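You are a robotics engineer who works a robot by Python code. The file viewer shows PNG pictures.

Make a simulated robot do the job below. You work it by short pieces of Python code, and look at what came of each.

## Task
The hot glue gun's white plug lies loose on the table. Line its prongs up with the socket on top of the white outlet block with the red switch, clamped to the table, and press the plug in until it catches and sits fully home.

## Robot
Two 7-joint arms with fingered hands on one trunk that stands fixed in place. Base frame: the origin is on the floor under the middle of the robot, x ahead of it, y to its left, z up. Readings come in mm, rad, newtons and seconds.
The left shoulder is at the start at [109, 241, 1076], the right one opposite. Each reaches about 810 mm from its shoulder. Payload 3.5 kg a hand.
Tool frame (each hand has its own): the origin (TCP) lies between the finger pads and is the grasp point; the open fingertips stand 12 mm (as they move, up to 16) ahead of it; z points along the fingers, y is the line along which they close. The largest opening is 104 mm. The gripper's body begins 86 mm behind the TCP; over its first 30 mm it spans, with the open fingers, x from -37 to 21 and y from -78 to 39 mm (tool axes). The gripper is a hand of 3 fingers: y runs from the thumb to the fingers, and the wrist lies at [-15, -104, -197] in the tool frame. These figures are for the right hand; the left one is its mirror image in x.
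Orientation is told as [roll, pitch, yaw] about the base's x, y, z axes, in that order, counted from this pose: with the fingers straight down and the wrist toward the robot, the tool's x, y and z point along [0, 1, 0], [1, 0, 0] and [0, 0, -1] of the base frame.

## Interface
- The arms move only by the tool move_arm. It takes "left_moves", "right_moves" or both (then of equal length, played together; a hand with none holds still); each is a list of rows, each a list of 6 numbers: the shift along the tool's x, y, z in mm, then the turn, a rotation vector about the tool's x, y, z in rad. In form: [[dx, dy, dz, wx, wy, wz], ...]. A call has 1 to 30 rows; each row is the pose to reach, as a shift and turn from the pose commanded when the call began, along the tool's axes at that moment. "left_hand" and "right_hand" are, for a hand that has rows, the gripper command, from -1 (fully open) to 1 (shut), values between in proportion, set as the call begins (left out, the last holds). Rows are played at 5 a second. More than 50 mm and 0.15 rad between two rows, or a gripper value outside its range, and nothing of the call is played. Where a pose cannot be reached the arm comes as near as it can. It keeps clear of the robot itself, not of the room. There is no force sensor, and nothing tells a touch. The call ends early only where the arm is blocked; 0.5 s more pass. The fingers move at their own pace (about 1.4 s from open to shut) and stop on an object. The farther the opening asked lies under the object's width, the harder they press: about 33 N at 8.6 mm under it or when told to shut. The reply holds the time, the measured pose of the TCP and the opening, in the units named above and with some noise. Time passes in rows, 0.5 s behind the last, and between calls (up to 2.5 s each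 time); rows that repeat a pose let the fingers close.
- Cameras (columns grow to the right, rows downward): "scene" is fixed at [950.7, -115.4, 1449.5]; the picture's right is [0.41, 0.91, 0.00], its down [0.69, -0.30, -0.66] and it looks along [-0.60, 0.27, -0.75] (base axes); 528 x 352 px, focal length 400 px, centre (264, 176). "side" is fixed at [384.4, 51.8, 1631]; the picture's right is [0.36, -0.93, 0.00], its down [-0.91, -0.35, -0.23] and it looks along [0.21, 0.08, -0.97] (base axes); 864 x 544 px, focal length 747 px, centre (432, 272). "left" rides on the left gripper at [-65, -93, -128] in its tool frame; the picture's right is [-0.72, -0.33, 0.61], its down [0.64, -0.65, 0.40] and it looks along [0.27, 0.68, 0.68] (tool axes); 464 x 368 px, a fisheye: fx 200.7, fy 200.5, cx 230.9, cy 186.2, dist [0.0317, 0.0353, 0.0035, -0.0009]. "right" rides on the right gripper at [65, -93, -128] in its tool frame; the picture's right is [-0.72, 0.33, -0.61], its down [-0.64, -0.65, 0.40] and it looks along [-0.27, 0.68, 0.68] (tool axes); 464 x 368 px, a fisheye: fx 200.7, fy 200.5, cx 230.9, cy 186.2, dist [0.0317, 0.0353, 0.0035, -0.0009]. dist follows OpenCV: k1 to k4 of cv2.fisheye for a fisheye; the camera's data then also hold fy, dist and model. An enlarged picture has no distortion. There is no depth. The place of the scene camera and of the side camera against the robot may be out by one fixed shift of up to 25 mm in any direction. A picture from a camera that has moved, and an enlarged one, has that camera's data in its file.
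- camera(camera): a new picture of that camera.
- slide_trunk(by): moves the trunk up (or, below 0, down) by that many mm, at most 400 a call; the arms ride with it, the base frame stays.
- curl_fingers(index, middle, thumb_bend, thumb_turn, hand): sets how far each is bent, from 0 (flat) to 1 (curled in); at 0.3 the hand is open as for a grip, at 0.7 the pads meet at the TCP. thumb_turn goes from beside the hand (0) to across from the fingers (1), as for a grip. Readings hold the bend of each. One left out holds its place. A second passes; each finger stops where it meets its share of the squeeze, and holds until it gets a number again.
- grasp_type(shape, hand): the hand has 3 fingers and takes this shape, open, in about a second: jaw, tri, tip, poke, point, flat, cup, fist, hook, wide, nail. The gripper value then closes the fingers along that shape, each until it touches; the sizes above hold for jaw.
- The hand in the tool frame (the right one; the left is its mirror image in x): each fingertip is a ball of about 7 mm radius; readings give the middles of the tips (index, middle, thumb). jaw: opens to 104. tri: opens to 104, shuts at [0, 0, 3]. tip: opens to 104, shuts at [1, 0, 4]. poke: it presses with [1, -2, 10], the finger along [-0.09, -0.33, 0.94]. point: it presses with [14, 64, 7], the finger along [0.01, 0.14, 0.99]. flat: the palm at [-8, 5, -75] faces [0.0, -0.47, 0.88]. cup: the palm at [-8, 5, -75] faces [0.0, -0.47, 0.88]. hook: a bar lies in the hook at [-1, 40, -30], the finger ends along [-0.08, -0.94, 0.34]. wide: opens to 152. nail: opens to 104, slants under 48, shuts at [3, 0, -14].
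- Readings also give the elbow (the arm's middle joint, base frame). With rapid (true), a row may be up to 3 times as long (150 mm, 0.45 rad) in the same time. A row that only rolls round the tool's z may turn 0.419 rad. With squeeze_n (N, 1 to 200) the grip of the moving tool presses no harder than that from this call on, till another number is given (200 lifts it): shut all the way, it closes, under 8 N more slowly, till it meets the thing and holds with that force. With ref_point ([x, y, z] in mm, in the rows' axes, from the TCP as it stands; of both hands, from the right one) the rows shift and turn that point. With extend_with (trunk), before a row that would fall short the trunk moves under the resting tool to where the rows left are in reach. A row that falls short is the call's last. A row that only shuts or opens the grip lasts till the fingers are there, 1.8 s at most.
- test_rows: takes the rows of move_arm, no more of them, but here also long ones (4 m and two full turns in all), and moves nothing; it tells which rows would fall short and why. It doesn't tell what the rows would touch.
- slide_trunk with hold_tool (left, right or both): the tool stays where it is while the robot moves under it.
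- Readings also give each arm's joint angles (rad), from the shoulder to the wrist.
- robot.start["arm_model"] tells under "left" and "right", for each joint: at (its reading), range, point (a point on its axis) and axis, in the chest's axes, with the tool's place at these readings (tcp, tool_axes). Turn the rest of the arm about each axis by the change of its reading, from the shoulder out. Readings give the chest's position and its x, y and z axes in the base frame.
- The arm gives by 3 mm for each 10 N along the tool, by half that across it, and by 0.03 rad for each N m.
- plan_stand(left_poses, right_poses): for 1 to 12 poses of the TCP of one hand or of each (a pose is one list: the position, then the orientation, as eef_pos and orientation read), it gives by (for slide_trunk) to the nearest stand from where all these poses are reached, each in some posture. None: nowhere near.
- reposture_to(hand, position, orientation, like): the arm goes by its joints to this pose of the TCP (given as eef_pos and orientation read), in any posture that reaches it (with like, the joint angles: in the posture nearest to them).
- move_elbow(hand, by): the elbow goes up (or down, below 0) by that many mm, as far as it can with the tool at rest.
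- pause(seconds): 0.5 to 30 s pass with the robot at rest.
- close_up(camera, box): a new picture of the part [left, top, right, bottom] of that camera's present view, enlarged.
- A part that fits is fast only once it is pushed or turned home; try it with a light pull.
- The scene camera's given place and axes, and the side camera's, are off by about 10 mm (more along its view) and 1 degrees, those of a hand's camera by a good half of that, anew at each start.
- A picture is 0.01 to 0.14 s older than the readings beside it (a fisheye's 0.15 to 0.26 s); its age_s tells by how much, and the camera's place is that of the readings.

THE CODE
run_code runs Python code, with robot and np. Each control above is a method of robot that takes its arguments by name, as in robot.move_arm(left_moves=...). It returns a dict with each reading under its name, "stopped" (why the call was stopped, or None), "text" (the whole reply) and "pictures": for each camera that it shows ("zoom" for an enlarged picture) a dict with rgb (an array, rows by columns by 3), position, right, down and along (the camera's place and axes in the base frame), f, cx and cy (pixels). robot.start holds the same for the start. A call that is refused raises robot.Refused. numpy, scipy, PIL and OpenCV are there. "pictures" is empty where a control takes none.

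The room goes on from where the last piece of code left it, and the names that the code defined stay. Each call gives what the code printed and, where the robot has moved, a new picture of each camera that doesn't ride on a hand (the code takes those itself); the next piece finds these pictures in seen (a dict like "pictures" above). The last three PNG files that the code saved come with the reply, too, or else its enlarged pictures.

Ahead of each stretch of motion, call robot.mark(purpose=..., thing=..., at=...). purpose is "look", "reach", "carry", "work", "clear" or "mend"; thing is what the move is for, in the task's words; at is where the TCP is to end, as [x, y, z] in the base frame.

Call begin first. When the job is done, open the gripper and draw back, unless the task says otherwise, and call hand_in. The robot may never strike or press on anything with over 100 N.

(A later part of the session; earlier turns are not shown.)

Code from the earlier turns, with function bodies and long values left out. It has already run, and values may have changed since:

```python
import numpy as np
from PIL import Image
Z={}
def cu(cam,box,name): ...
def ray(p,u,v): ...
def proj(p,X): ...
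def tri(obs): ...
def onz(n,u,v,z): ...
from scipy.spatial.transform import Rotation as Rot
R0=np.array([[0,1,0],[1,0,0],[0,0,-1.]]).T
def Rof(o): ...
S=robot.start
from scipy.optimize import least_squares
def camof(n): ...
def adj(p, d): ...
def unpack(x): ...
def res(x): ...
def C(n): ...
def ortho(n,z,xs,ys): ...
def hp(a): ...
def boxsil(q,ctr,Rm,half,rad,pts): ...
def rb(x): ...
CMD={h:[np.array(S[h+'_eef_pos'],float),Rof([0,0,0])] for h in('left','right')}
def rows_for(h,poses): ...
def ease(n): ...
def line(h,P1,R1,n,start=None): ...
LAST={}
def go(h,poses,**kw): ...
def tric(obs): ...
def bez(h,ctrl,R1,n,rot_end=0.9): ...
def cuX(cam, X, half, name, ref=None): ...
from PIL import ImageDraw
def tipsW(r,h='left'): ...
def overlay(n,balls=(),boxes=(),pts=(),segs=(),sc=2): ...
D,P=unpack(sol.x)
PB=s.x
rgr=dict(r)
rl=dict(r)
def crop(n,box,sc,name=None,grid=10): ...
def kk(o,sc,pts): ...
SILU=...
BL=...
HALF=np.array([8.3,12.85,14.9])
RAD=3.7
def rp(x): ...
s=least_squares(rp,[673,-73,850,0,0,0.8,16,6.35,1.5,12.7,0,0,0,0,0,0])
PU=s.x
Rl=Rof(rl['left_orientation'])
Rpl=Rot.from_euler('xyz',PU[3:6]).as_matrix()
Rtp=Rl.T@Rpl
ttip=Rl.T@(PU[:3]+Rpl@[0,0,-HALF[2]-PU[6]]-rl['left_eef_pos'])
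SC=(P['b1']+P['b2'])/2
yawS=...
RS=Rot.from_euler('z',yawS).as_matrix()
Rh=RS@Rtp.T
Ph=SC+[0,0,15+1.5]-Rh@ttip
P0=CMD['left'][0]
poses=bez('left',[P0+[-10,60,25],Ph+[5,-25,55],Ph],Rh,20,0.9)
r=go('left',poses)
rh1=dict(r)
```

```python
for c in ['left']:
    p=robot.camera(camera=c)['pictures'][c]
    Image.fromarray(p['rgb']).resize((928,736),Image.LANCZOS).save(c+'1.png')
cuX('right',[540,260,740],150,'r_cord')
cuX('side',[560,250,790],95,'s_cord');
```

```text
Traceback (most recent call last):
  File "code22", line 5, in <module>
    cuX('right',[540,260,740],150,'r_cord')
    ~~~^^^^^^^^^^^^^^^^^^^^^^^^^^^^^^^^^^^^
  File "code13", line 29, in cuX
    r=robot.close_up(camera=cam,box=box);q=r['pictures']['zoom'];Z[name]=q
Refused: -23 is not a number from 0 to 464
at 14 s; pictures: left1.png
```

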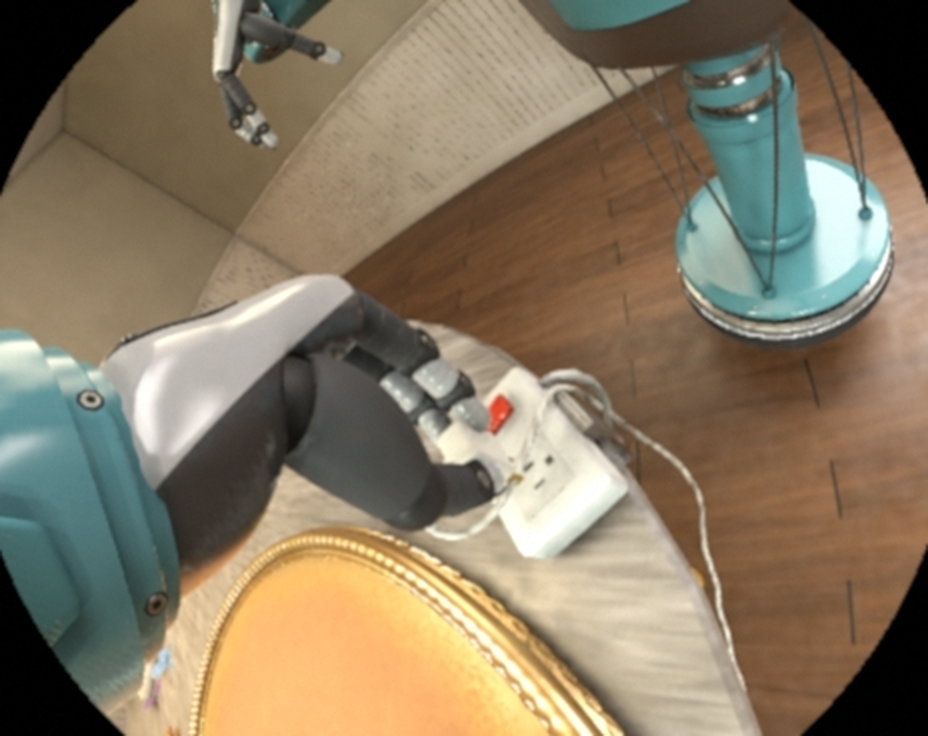

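```python
cu('right',[18,70,90,150],'r_cord')
cuX('side',[560,250,790],85,'s_cord');
cuX('left',[570,245,795],85,'l_cord');
poses=[]
for a in np.radians(np.arange(15,181,15)):
    Rz=Rot.from_euler('z',a).as_matrix();Rn=Rz@Rh;poses.append((SC+[0,0,25]-Rn@ttip,Rn))
poses.append((SC+[0,0,-25]-Rn@ttip,Rn))
print(robot.test_rows(left_moves=rows_for('left',poses))['text'])
```

```text
r_cord (464, 464, 3) {'position': array([ 363.6,  -57.8, 1115.2]), 'right': array([ 0.325, -0.719,  0.614]), 'down': array([-0.654, -0.64 , -0.404]), 'along': array([ 0.683, -0.27 , -0.678]), 'f': 508.8, 'cx': 885.1, 'cy': 527.8, 'age_s': 0.199}
left hand would fall short: row 12, 13 (row 12: joint 6 at its end (1 is at the shoulder); short by 0.0 mm and 2.426 rad; another posture of the arm reaches the last pose; with extend_with the robot looks for a place from which the rows are in reach)
left fingertips at the last pose, as now bent (base frame): [[598.0, 258.0, 801.0], [581.0, 267.0, 801.0], [584.0, 231.0, 800.0]]
at 14 s; pictures: scene, side, r_cord.png, s_cord.png, l_cord.png
```

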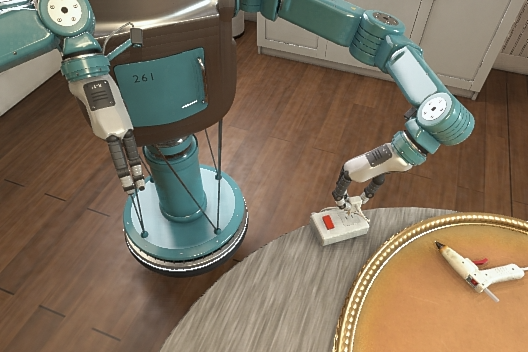

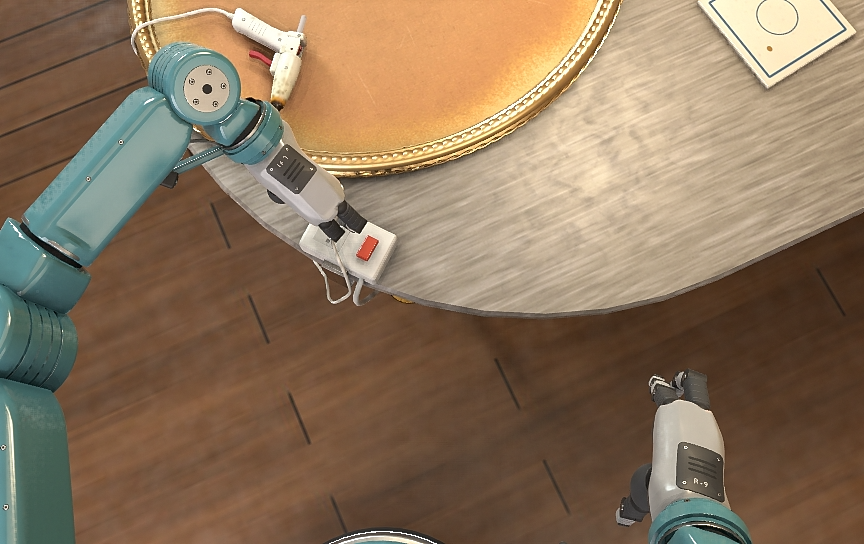

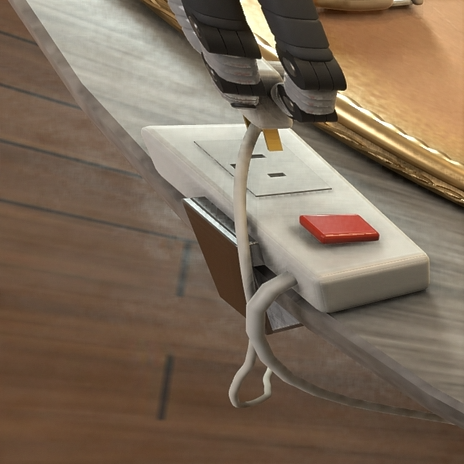

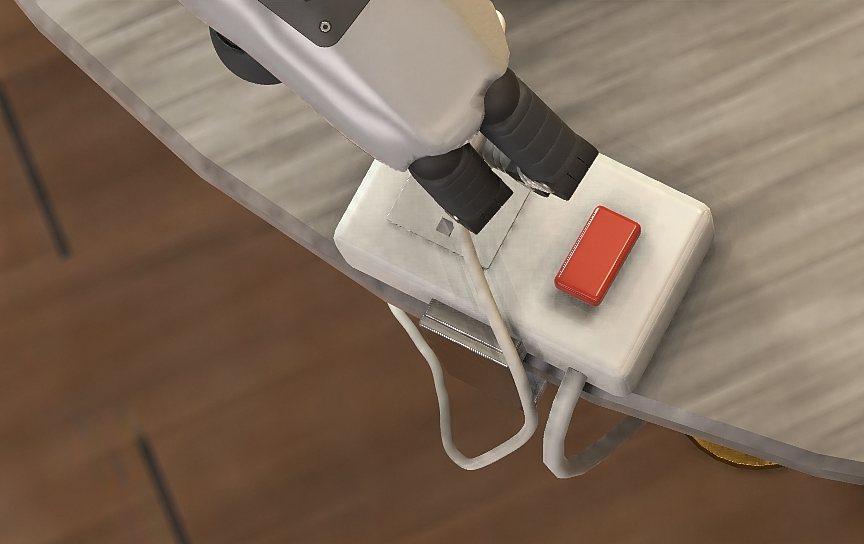

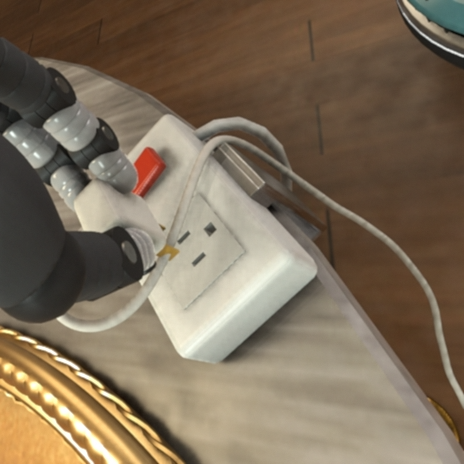

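```python
ax=Rh.T@[0,0,1]
def turnrows(angs,hts):
    rows=[]
    for a,hh in zip(angs,hts):
        Rn=Rot.from_euler('z',a).as_matrix()@Rh;p=SC+[0,0,hh]-Rn@ttip
        rows.append([float(v) for v in list(Rh.T@(p-Ph))+list(ax*a)])
    return rows
angs=list(np.radians(np.arange(15,196,15)))+[np.pi,np.pi];hts=[25]*14+[-28]
print(robot.test_rows(left_moves=turnrows(angs,hts))['text'])
# own kinematics, to see the joints along the turn
AM=S['arm_model']['left']
def fk(q,r):
    Rm=np.eye(3);t=np.zeros(3);el=None
    for i in range(7):
        a=np.array(AM['axis'][i]);p=np.array(AM['point'][i]);Ri=Rot.from_rotvec(a*(q[i]-AM['at'][i])).as_matrix()
        t=t+Rm@(p-Ri@p);Rm=Rm@Ri
    Rc=np.array(r['chest axes']).T
    return np.array(r['chest position'])+Rc@(Rm@AM['tcp']+t),Rc@Rm@np.array(AM['tool_axes']).T
q=np.array(rh1['left_joint angles']);print(fk(q,rh1)[0],rh1['left_eef_pos'])
for a in np.radians(np.arange(0,196,15)):
    Rn=Rot.from_euler('z',a).as_matrix()@Rh;p=SC+[0,0,20]-Rn@ttip;q0=q.copy()
    def e(q):
        pp,RR=fk(q,rh1);return np.r_[pp-p,200*Rot.from_matrix(RR.T@Rn).as_rotvec(),2*(q-q0)]
    q=least_squares(e,q,bounds=np.array(AM['range']).T).x;print(round(np.degrees(a)),q,np.abs(e(q)[:6]).max().round(2))
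```

```text
every row is in reach
left fingertips at the last pose, as now bent (base frame): [[598.0, 258.0, 798.0], [581.0, 267.0, 798.0], [584.0, 231.0, 797.0]]
[585.598 252.736 845.437] [585.5, 252.3, 844.7]
0 [ 1.571  0.744 -1.213  1.106  2.028 -1.537 -1.501] 0.0
15 [ 1.531  0.861 -1.207  1.31   1.99  -1.324 -1.224] 0.01
30 [ 1.51   0.96  -1.222  1.495  1.889 -1.123 -0.914] 0.01
45 [ 1.505  1.032 -1.251  1.661  1.7   -0.968 -0.535] 0.02
60 [ 1.497  1.069 -1.264  1.801  1.42  -0.91  -0.084] 0.02
75 [ 1.475  1.066 -1.252  1.91   1.125 -0.979  0.366] 0.02
90 [ 1.46   1.023 -1.241  1.981  0.898 -1.145  0.744] 0.02
105 [ 1.46   0.949 -1.243  2.008  0.753 -1.359  1.043] 0.01
120 [ 1.468  0.854 -1.251  1.988  0.672 -1.583  1.287] 0.01
135 [ 1.477  0.749 -1.253  1.923  0.634 -1.791  1.495] 0.01
150 [ 1.48   0.643 -1.242  1.818  0.622 -1.972  1.679] 0.01
165 [ 1.663  0.578 -1.468  1.682  0.831 -2.007  1.991] 0.02
180 [ 1.797  0.492 -1.649  1.52   1.058 -2.007  2.245] 0.01
195 [ 1.87   0.403 -1.769  1.336  1.26  -2.007  2.433] 0.01
at 14 s; pictures: scene, side
```

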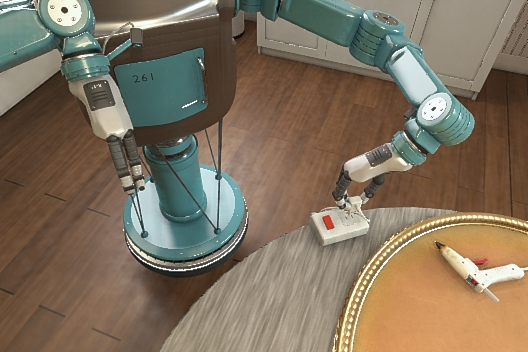

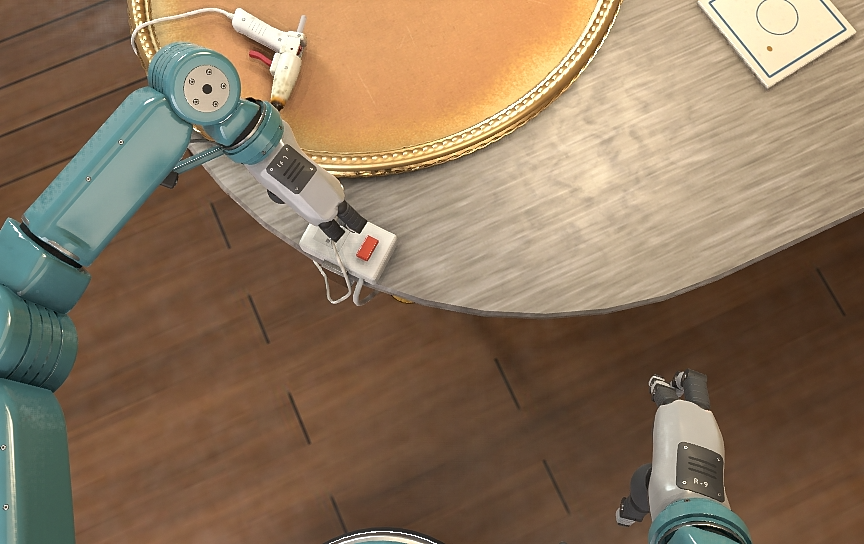

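```python
n=27;w=np.minimum(1,np.minimum(np.arange(1,n+1)-0.5,np.arange(n,0,-1)-0.5)/4);s_=np.cumsum(w)/w.sum()
angs=np.pi*s_;hts=16.5+(15-16.5)*s_+12*np.sin(np.pi*s_)
rows=turnrows(angs,hts);print(np.diff(np.r_[0,angs]).max())
Rh2=Rot.from_euler('z',np.pi).as_matrix()@Rh;Ph2=SC+[0,0,15]-Rh2@ttip
robot.mark(purpose='mend',thing="white plug's cord, curled under the plug",at=[float(a) for a in Ph2])
r=robot.move_arm(left_moves=rows);LAST.update(r);print(r['text']);rh2=dict(r)
CMD['left']=[Ph2,Rh2];print(Ph2,Rot.from_matrix(Rh2@R0.T).as_euler('xyz'))
cuX('left',SC+[0,0,20],40,'l_h2')
cuX('scene',SC+[0,0,20],42,'c_h2')
cuX('right',SC+[0,0,20],40,'r_h2');
```

```text
0.13659098493868704
clock: 19.7
left_eef_pos: [587.8, 248.2, 843.9]
left_orientation: [0.057, -0.068, 1.325]
left_opening: 10.7
left_shape: jaw
left_bend: [0.73, 0.59, 0.65, 1.0]
left_fingertips: [[-5.5, 0.9, 0.7], [10.2, 20.2, 5.8], [-3.0, -12.0, 2.1]]
left_joint angles: [1.782, 0.49, -1.649, 1.52, 1.045, -2.002, 2.251]
left_elbow: [387.6, 357.2, 1060.1]
right_eef_pos: [454.8, -122.0, 987.8]
right_orientation: [0.0, -0.001, 0.001]
right_opening: 103.7
right_shape: jaw
right_bend: [0.3, 0.3, 0.3, 0.97]
right_fingertips: [[6.4, 58.6, 2.8], [-10.5, 59.2, 4.5], [-0.1, -59.3, 2.1]]
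right_joint angles: [2.0, 0.693, -1.311, 2.32, -1.869, 1.773, -1.592]
right_elbow: [353.3, -413.5, 1126.1]
left joints allow a turn about the tool's z of: [3.84, -1.396]
trunk travel left (down, up): [-175.0, 579.0]
chest position: [89.7, 0.6, 1081.0]
chest axes: [[0.9685, 0.0, -0.2489], [0.0, 1.0, 0.0], [0.2489, 0.0, 0.9685]]
[588.075 248.339 844.864] [ 0.059 -0.066  1.323]
at 22 s; pictures: scene, side, l_h2.png, c_h2.png, r_h2.png
```

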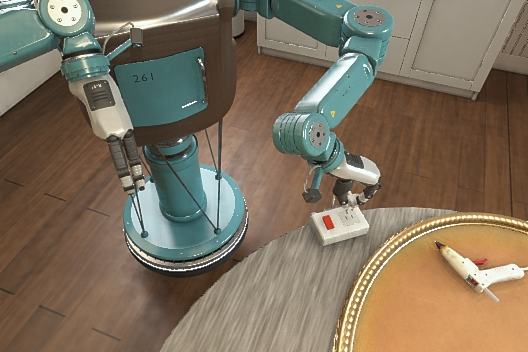

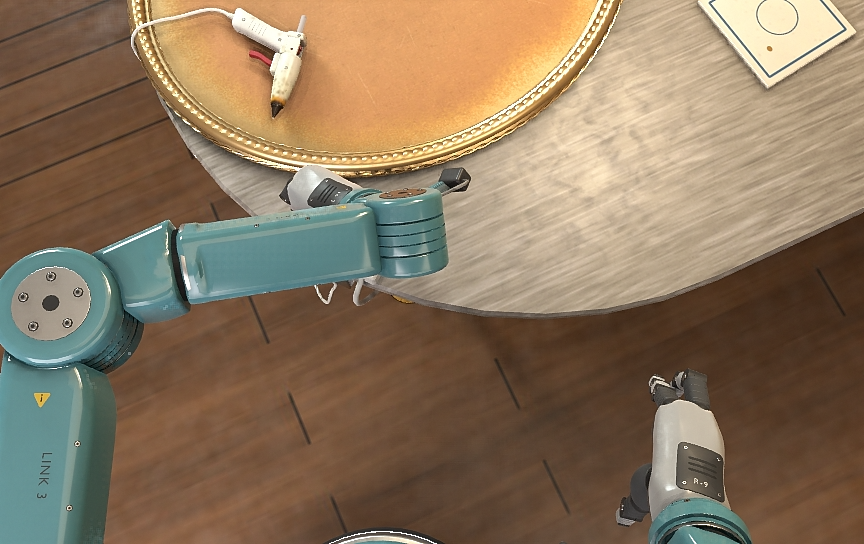

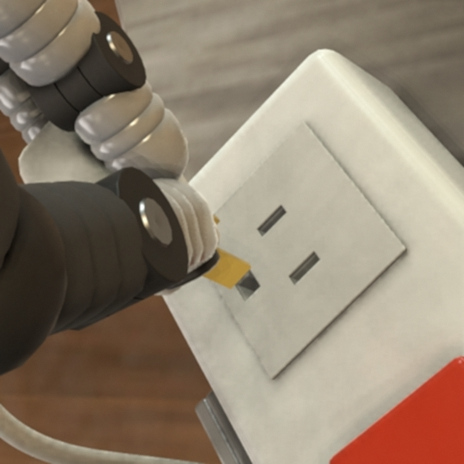

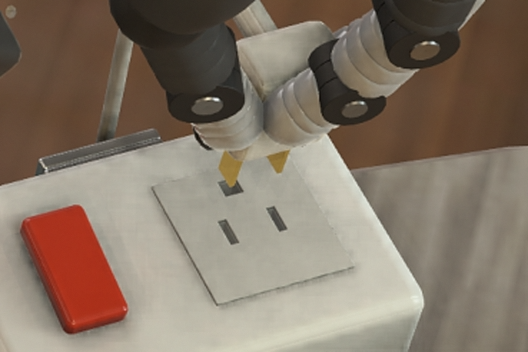

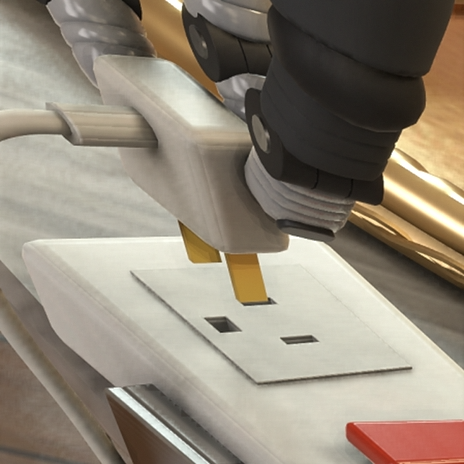

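```python
cuX('left',SC+[0,0,24],40,'l_h3')
cuX('scene',SC+[0,0,24],42,'c_h3')
cuX('right',SC+[0,0,24],40,'r_h3');
```

```text
at 22 s; pictures: l_h3.png, c_h3.png, r_h3.png
```

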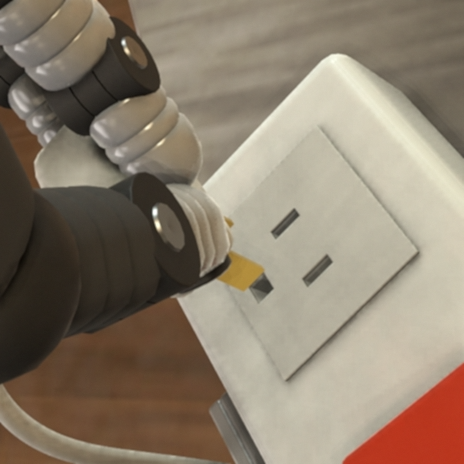

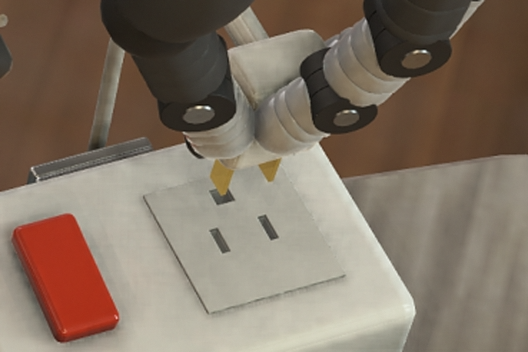

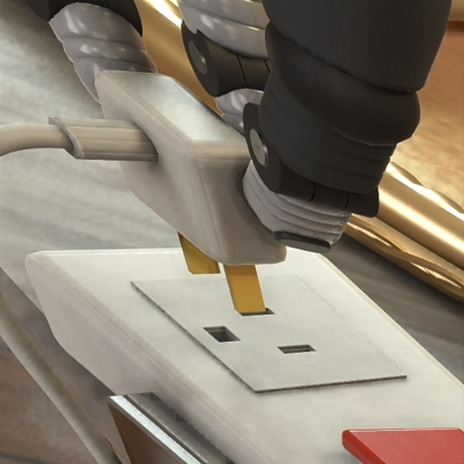

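```python
crop('l_h3',(190,170,350,310),6,grid=10)
crop('r_h3',(85,60,325,360),3,grid=20)
crop('c_h3',(180,20,340,260),4,grid=20)
print([Z[n]['f'] for n in('l_h3','r_h3','c_h3')])
```

```text
[1052.6, 1018.2, 3437.6]
at 22 s; pictures: k_l_h3.png, k_r_h3.png, k_c_h3.png
```

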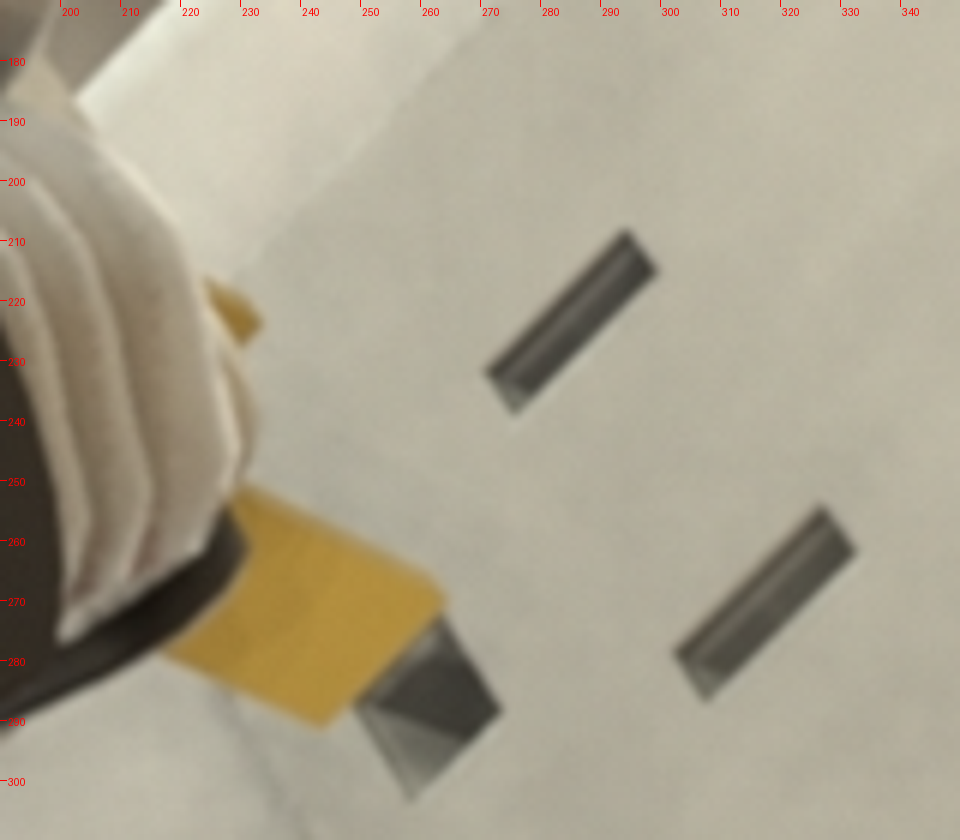

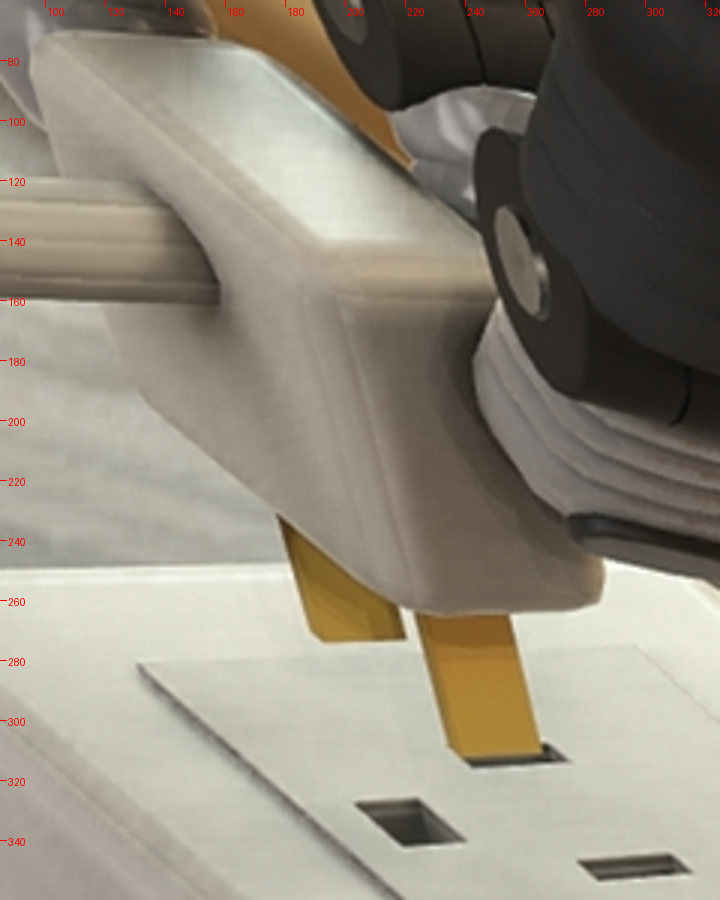

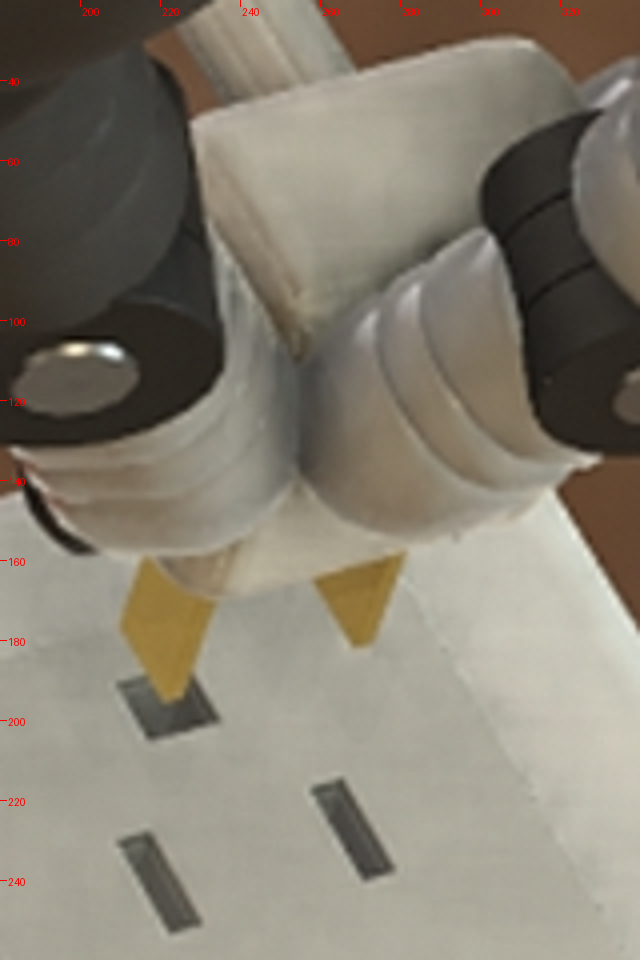

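```python
def M(o,sc,bl=(),ed=(),so=(),sil=()):
    f=lambda u,v:(o[0]+u/sc,o[1]+v/sc)
    return dict(bl=[(a,b,c,*f(u,v)) for a,b,c,u,v in bl],ed=[(a,b,c,*f(u,v)) for a,b,c,u,v in ed],so=[(a,b,c,*f(u,v)) for a,b,c,u,v in so],sil=[f(u,v) for u,v in sil])
# bl/ed: (blade y sign, x sign, thickness sign); so: (hole +1/-1/0=ground/2=plate, x sign, y sign)
MS3={'l_h3':M((190,170),6,[(-1,-1,-1,321,730),(-1,1,-1,447,600),(-1,1,1,427,574),(1,1,-1,263,323)],[(-1,1,1,247,485),(-1,-1,-1,162,654)],
  [(1,1,1,626,228),(1,1,-1,659,271),(1,-1,-1,514,417),(1,-1,1,483,373),(-1,1,1,823,504),(-1,1,-1,858,551),(-1,-1,-1,706,703),(-1,-1,1,671,654),(0,1,-1,503,710),(0,-1,-1,410,802)]),
'r_h3':M((85,60),3,[(-1,-1,1,448,744),(-1,-1,-1,461,758),(-1,1,-1,543,755),(1,-1,1,310,631),(1,-1,-1,323,642),(1,1,-1,406,639)],[(-1,1,-1,509,615),(-1,-1,1,415,615),(1,-1,1,278,515)],
  [(-1,-1,1,577,860),(-1,1,1,671,853),(-1,1,-1,692,873),(-1,-1,-1,597,881),(1,1,-1,570,762),(1,-1,-1,472,768),(0,-1,1,354,802),(0,1,1,420,797),(0,1,-1,467,842),(0,-1,-1,402,847)],
  [(30,62),(47,130),(58,170),(105,310),(130,370),(150,405),(270,508),(380,600),(440,615),(560,610),(603,585),(260,53),(330,105),(410,170),(70,32),(200,38)]),
'c_h3':M((180,20),4,[(-1,-1,-1,119,626),(-1,1,-1,164,703),(-1,1,1,183,699),(1,1,-1,353,649),(1,1,1,372,645)],[(-1,1,1,214,600),(1,1,1,403,555),(-1,-1,-1,143,560)],
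  [(-1,-1,-1,117,840),(-1,-1,1,149,831),(-1,1,1,202,925),(-1,1,-1,169,934),(1,-1,-1,310,787),(1,-1,1,342,778),(1,1,1,395,871),(1,1,-1,363,881),(0,-1,-1,116,683),(0,1,-1,149,741),(0,1,1,221,720)],
  [(215,110),(350,73),(480,40),(535,43),(575,95),(235,597),(310,578),(410,550),(500,525),(160,565)])}
DIM=np.array([16,6.3,1.5,7.2,2.3,4.9,8.3,12.85,14.9,3.7]);DSIG=np.array([0.5,0.3,0.2,0.3,0.3,0.3,0.3,0.3,0.3,0.5])
def fitplug(MS,x0=(0,0,14,0,0,0),show=True):
    ims=list(MS)
    def model(x):
        tip=SC+RS@x[:3];Rm=RS@Rot.from_euler('xyz',x[3:6]).as_matrix();return tip,Rm,x[6:16]
    def cam(x,i): return adj(C(ims[i]),x[16+6*i:22+6*i])
    def f(x):
        tip,Rm,(L,W,Tk,sl,sw,gw,hx,hy,hz,rad)=model(x);r=[]
        for i,n in enumerate(ims):
            q=cam(x,i);m=MS[n]
            for sy,sx,st,u,v in m['bl']: r+=list((proj(q,tip+Rm@[sx*W/2,sy*6.35+st*Tk/2,0])[0]-[u,v])/0.4)
            for sy,sx,st,u,v in m['ed']:
                a,b=proj(q,[tip+Rm@[sx*W/2,sy*6.35+st*Tk/2,z] for z in(0,L)]);t=(b-a)/np.linalg.norm(b-a);r.append(((u-a[0])*t[1]-(v-a[1])*t[0])/0.4)
            for hh,sx,sy,u,v in m['so']:
                X=[sx*sl/2,hh*6.35+sy*sw/2,0] if abs(hh)==1 else([-11.9+sx*gw/2,sy*gw/2,0] if hh==0 else [sx*17.8,sy*17.8,0])
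                r+=list((proj(q,SC+RS@X)[0]-[u,v])/0.4)
            if m['sil']: r+=[a/0.22 for a in boxsil(q,tip+Rm@[0,0,L+hz],Rm,np.array([hx,hy,hz]),rad,m['sil'])]
            r+=list(x[16+6*i:19+6*i]/2)+list(x[19+6*i:22+6*i]/0.004)
        r+=list((x[6:16]-DIM)/DSIG)
        return np.array(r)
    s=least_squares(f,np.r_[x0,DIM,np.zeros(6*len(ims))],x_scale='jac');x=s.x
    sd=np.sqrt(np.diag(np.linalg.inv(s.jac.T@s.jac)))
    print('tips in socket frame',x[:3],'+-',sd[:3],'angles',np.degrees(x[3:6]),'+-',np.degrees(sd[3:6]),'rms',s.fun.std().round(2),'max',np.abs(s.fun).max().round(1));print('dims',x[6:16])
    return x,model(x)
x3,(tip3,Rm3,dm)=fitplug(MS3)
print('tips in plug frame (from the blade tips)',(tipsW(rh2)-tip3)@Rm3)
```

```text
tips in socket frame [-7.678  0.987 11.694] +- [0.04  0.056 0.079] angles [-2.027  1.768  1.732] +- [0.221 0.167 0.205] rms 0.59 max 2.0
dims [16.051  5.816  1.221  7.197  2.149  4.67   8.367 12.697 14.934  3.675]
tips in plug frame (from the blade tips) [[ 13.169  -4.443  40.366]
 [  0.78   17.588  37.883]
 [  8.565 -16.531  37.665]]
at 22 s; pictures: none, as the robot has not moved
```

```python
def corrected(tip,Rm,goal):
    Rc=RS@Rm.T;P0,Rt=CMD['left']
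    return SC+RS@np.array(goal,float)+Rc@(P0-tip),Rc@Rt
P1,R1=corrected(tip3,Rm3,[0,0,3.0]);print(P1,Rot.from_matrix(R1@R0.T).as_euler('xyz'))
robot.mark(purpose='carry',thing="hot glue gun's white plug",at=[float(a) for a in P1])
r=go('left',bez('left',[P1+[0,0,6],P1],R1,5,0.8));rh4=dict(r)
cuX('left',SC+[0,0,8],24,'l_h4')
cuX('scene',SC+[0,0,19],32,'c_h4')
cuX('right',SC+[0,0,20],30,'r_h4');
print([Z[n]['f'] for n in('l_h4','r_h4','c_h4')])
```

```text
[594.034 244.917 836.304] [ 0.035 -0.106  1.295]
stopped None t 23.0
 cmd [594.034 244.917 836.304] read [593.3, 245.4, 834.4] [0.04, -0.101, 1.295] open 11.1 tips [[-5.2, 1.1, 0.5], [10.2, 20.2, 5.8], [-1.5, -11.9, 1.7]] bend [0.73, 0.59, 0.65, 1.0]
 q [1.871, 0.45, -1.833, 1.51, 1.119, -1.887, 2.307] elbow [391.3, 344.7, 1084.6] chest [89.9, 0.4, 1082.3]
[1730.9, 1450.5, 4546.5]
at 23 s; pictures: scene, side, l_h4.png, c_h4.png, r_h4.png
```

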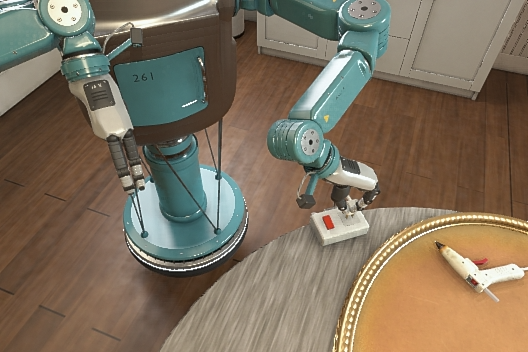

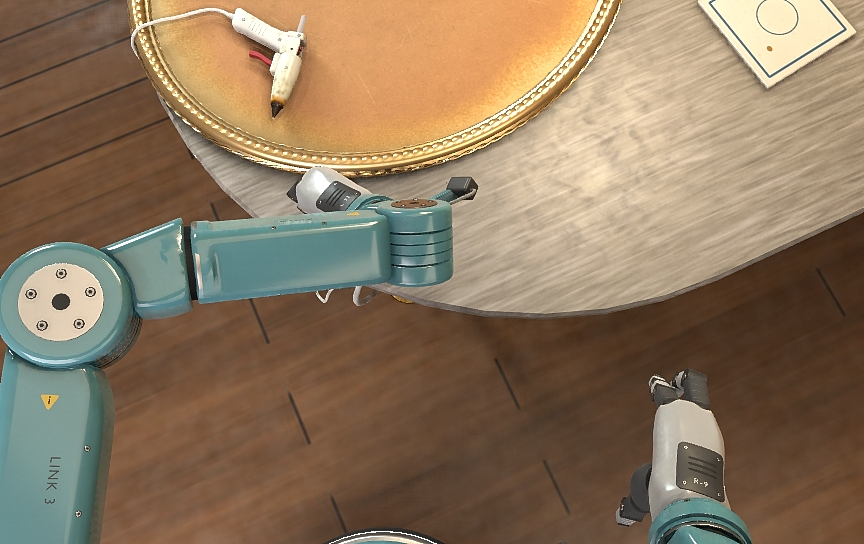

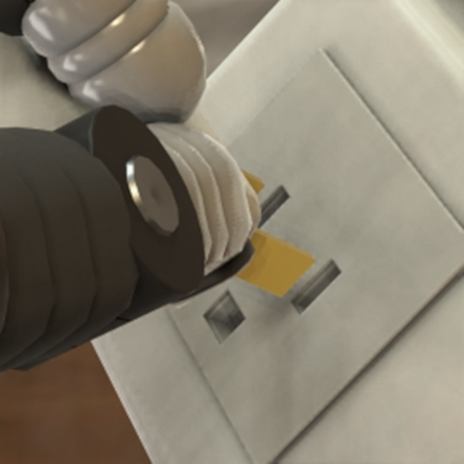

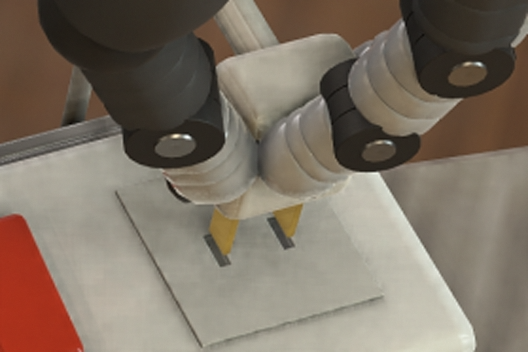

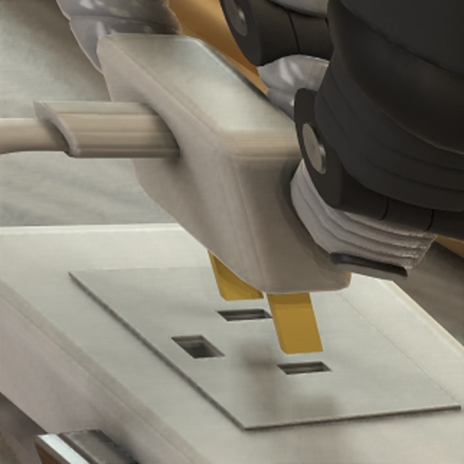

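```python
cuX('left',SC+[0,0,8],24,'l_h4')
cuX('scene',SC+[0,0,19],32,'c_h4')
cuX('right',SC+[0,0,20],30,'r_h4');
crop('l_h4',(190,160,350,350),5,grid=10)
crop('r_h4',(85,20,365,390),2,grid=20);
a=Image.open('k_r_h4.png');crop('r_h4',(160,240,340,390),5,name='tmp.png');b=Image.open('tmp.png')
im=Image.new('RGB',(1460,750));im.paste(b,(0,0));im.paste(a,(900,0))
crop('c_h4',(190,20,370,280),4,grid=20)
import os;os.remove('tmp.png');im.save('k_r_h4.png')
```

```text
at 23 s; pictures: k_l_h4.png, k_c_h4.png, k_r_h4.png
```

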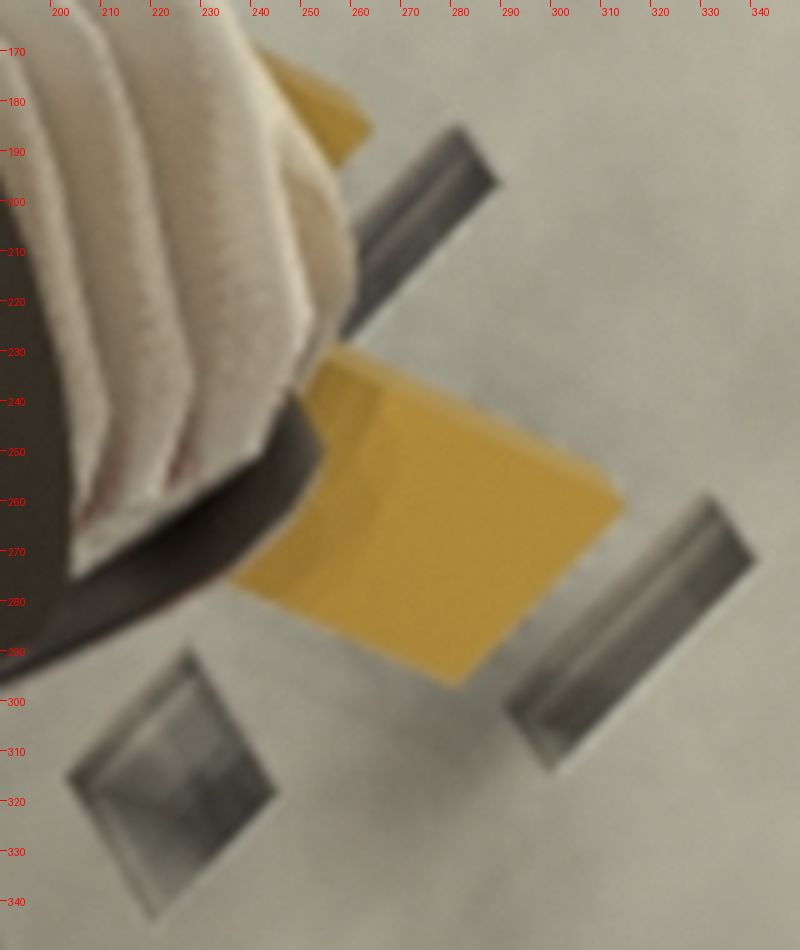

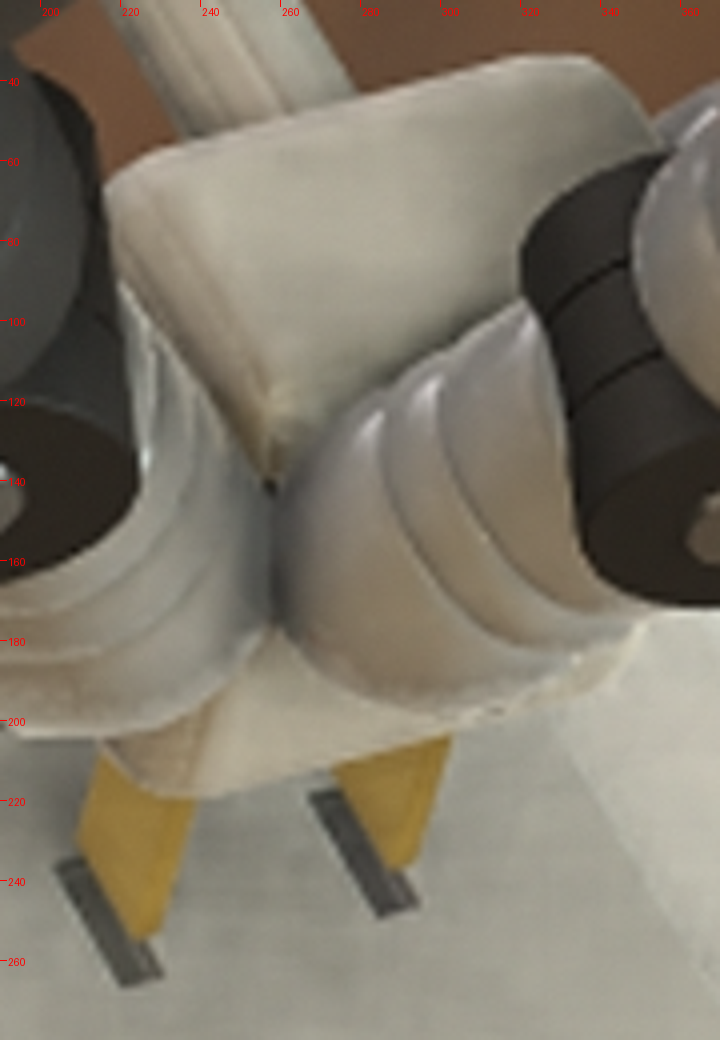

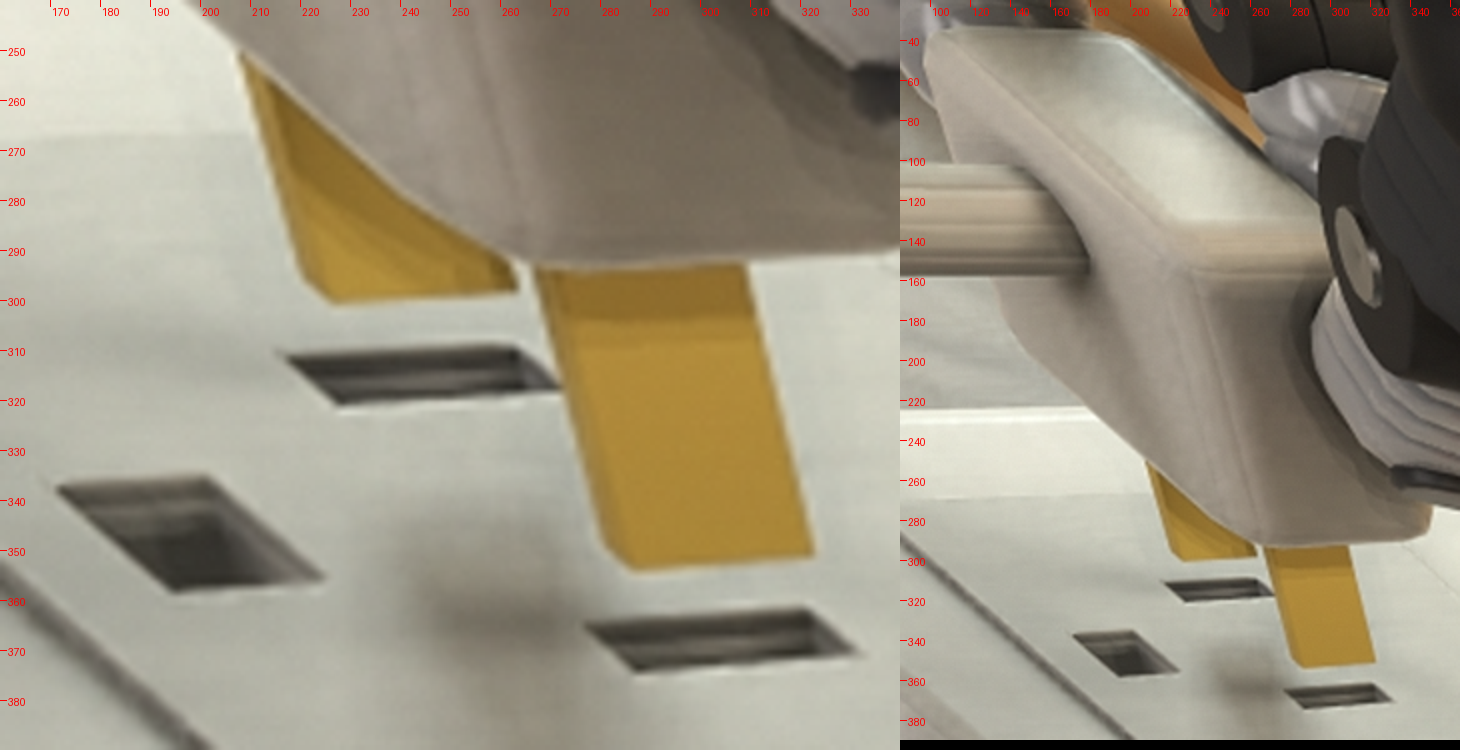

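```python
DIM=np.array([16,5.85,1.25,7.2,2.15,4.7,8.35,12.75,14.9,3.7]);DSIG=DSIG/2
mr=M((160,240),5,[(-1,-1,1,603,545),(-1,-1,-1,632,573),(-1,1,-1,816,557),(1,-1,1,301,278),(1,-1,-1,331,306),(1,1,-1,518,291)],[(-1,1,-1,746,265),(-1,-1,1,533,268),(1,-1,1,238,52)],
  [(-1,-1,1,581,625),(-1,1,1,810,606),(-1,1,-1,864,654),(-1,-1,-1,635,675),(1,-1,1,279,355),(1,1,1,513,343),(1,-1,-1,336,407),(0,-1,1,53,487),(0,1,1,209,474),(0,1,-1,327,578),(0,-1,-1,172,594)])
mr['sil']=[(85+(u-900)/2,20+v/2) for u,v in[(924,60),(937,110),(953,160),(998,285),(1012,335),(1030,360),(1090,413),(1200,502),(1280,545),(1380,542),(1428,530),(1135,42),(1200,100),(1260,152),(960,28),(1070,29)]]
MS4={'l_h4':M((190,160),5,[(-1,-1,-1,456,688),(-1,1,-1,628,506),(-1,1,1,603,469),(1,1,-1,375,127),(1,1,1,352,93)],[(-1,1,1,345,343),(-1,-1,-1,232,583),(1,1,1,260,46)],
  [(1,1,1,458,122),(1,1,-1,502,183),(-1,1,1,709,492),(-1,1,-1,758,560),(-1,-1,-1,550,775),(-1,-1,1,501,705),(0,1,-1,280,792),(0,-1,-1,152,922),(0,-1,1,64,777),(0,1,1,188,645)]),
'r_h4':mr,
'c_h4':M((190,20),4,[(-1,-1,-1,77,840),(-1,1,-1,136,940),(-1,1,1,160,934),(1,1,-1,390,871),(1,1,1,414,865)],[(-1,1,1,196,800),(1,1,1,451,738),(-1,-1,-1,101,755)],
  [(-1,-1,-1,53,866),(-1,1,1,165,976),(-1,1,-1,122,988),(1,-1,-1,306,795),(1,1,1,421,907),(1,1,-1,379,919)],
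  [(108,185),(150,152),(350,97),(500,61),(590,59),(645,125),(130,780),(200,798),(320,770),(460,730),(600,686)])}
x4,(tip4,Rm4,dm)=fitplug(MS4,(0,0,2,0,0,0))
```

```text
tips in socket frame [ 0.276 -0.048  3.87 ] +- [0.022 0.036 0.049] angles [-0.583 -0.238  0.185] +- [0.168 0.138 0.138] rms 1.57 max 4.5
dims [15.963  5.896  1.207  7.218  2.225  4.714  8.364 12.706 14.896  3.689]
at 23 s; pictures: none, as the robot has not moved
```

```python
for pair in(['l_h4','r_h4'],['l_h4','c_h4'],['r_h4','c_h4']):
    print(pair);fitplug({k:MS4[k] for k in pair},(0,0,2,0,0,0))
print([Z[n]['age_s'] for n in MS4])
```

```text
['l_h4', 'r_h4']
tips in socket frame [ 0.23  -0.007  4.025] +- [0.024 0.047 0.06 ] angles [-0.73  -0.558  0.272] +- [0.209 0.181 0.152] rms 0.95 max 2.3
dims [16.03   5.881  1.245  7.257  2.294  4.714  8.323 12.75  14.856  3.747]
['l_h4', 'c_h4']
tips in socket frame [ 0.524 -0.429  4.388] +- [0.068 0.094 0.135] angles [-0.467  0.055  0.366] +- [0.262 0.257 0.188] rms 1.76 max 4.7
dims [16.02   5.871  1.194  7.146  2.179  4.675  8.42  12.715 14.976  3.648]
['r_h4', 'c_h4']
tips in socket frame [ 0.318 -0.045  3.592] +- [0.03  0.042 0.057] angles [-0.478 -0.054 -0.1  ] +- [0.198 0.157 0.181] rms 1.38 max 3.5
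dims [16.059  5.918  1.173  7.262  2.199  4.765  8.358 12.7   14.91   3.714]
[0.212, 0.198, 0.126]
at 23 s; pictures: none, as the robot has not moved
```

```python
r=robot.pause(seconds=0.5);rh5=dict(r);print(r['left_eef_pos'],r['left_orientation'],r['left_opening'],r['left_fingertips'],r['chest position'])
cuX('left',SC+[0,0,8],24,'l_h5')
cuX('scene',SC+[0,0,19],32,'c_h5')
cuX('right',SC+[0,0,20],30,'r_h5');
crop('l_h5',(190,160,350,350),5,grid=10)
crop('r_h5',(85,20,365,390),2,grid=20);
a=Image.open('k_r_h5.png');crop('r_h5',(160,240,340,390),5,name='tmp.png');b=Image.open('tmp.png')
im=Image.new('RGB',(1460,750));im.paste(b,(0,0));im.paste(a,(900,0))
crop('c_h5',(190,20,370,280),4,grid=20)
os.remove('tmp.png');im.save('k_r_h5.png')
```

```text
[593.3, 245.3, 834.5] [0.037, -0.102, 1.294] 10.4 [[-5.2, 1.1, 0.5], [10.9, 19.9, 5.7], [-1.5, -11.9, 1.7]] [89.9, 0.5, 1082.2]
at 23 s; pictures: scene, side, k_l_h5.png, k_c_h5.png, k_r_h5.png
```

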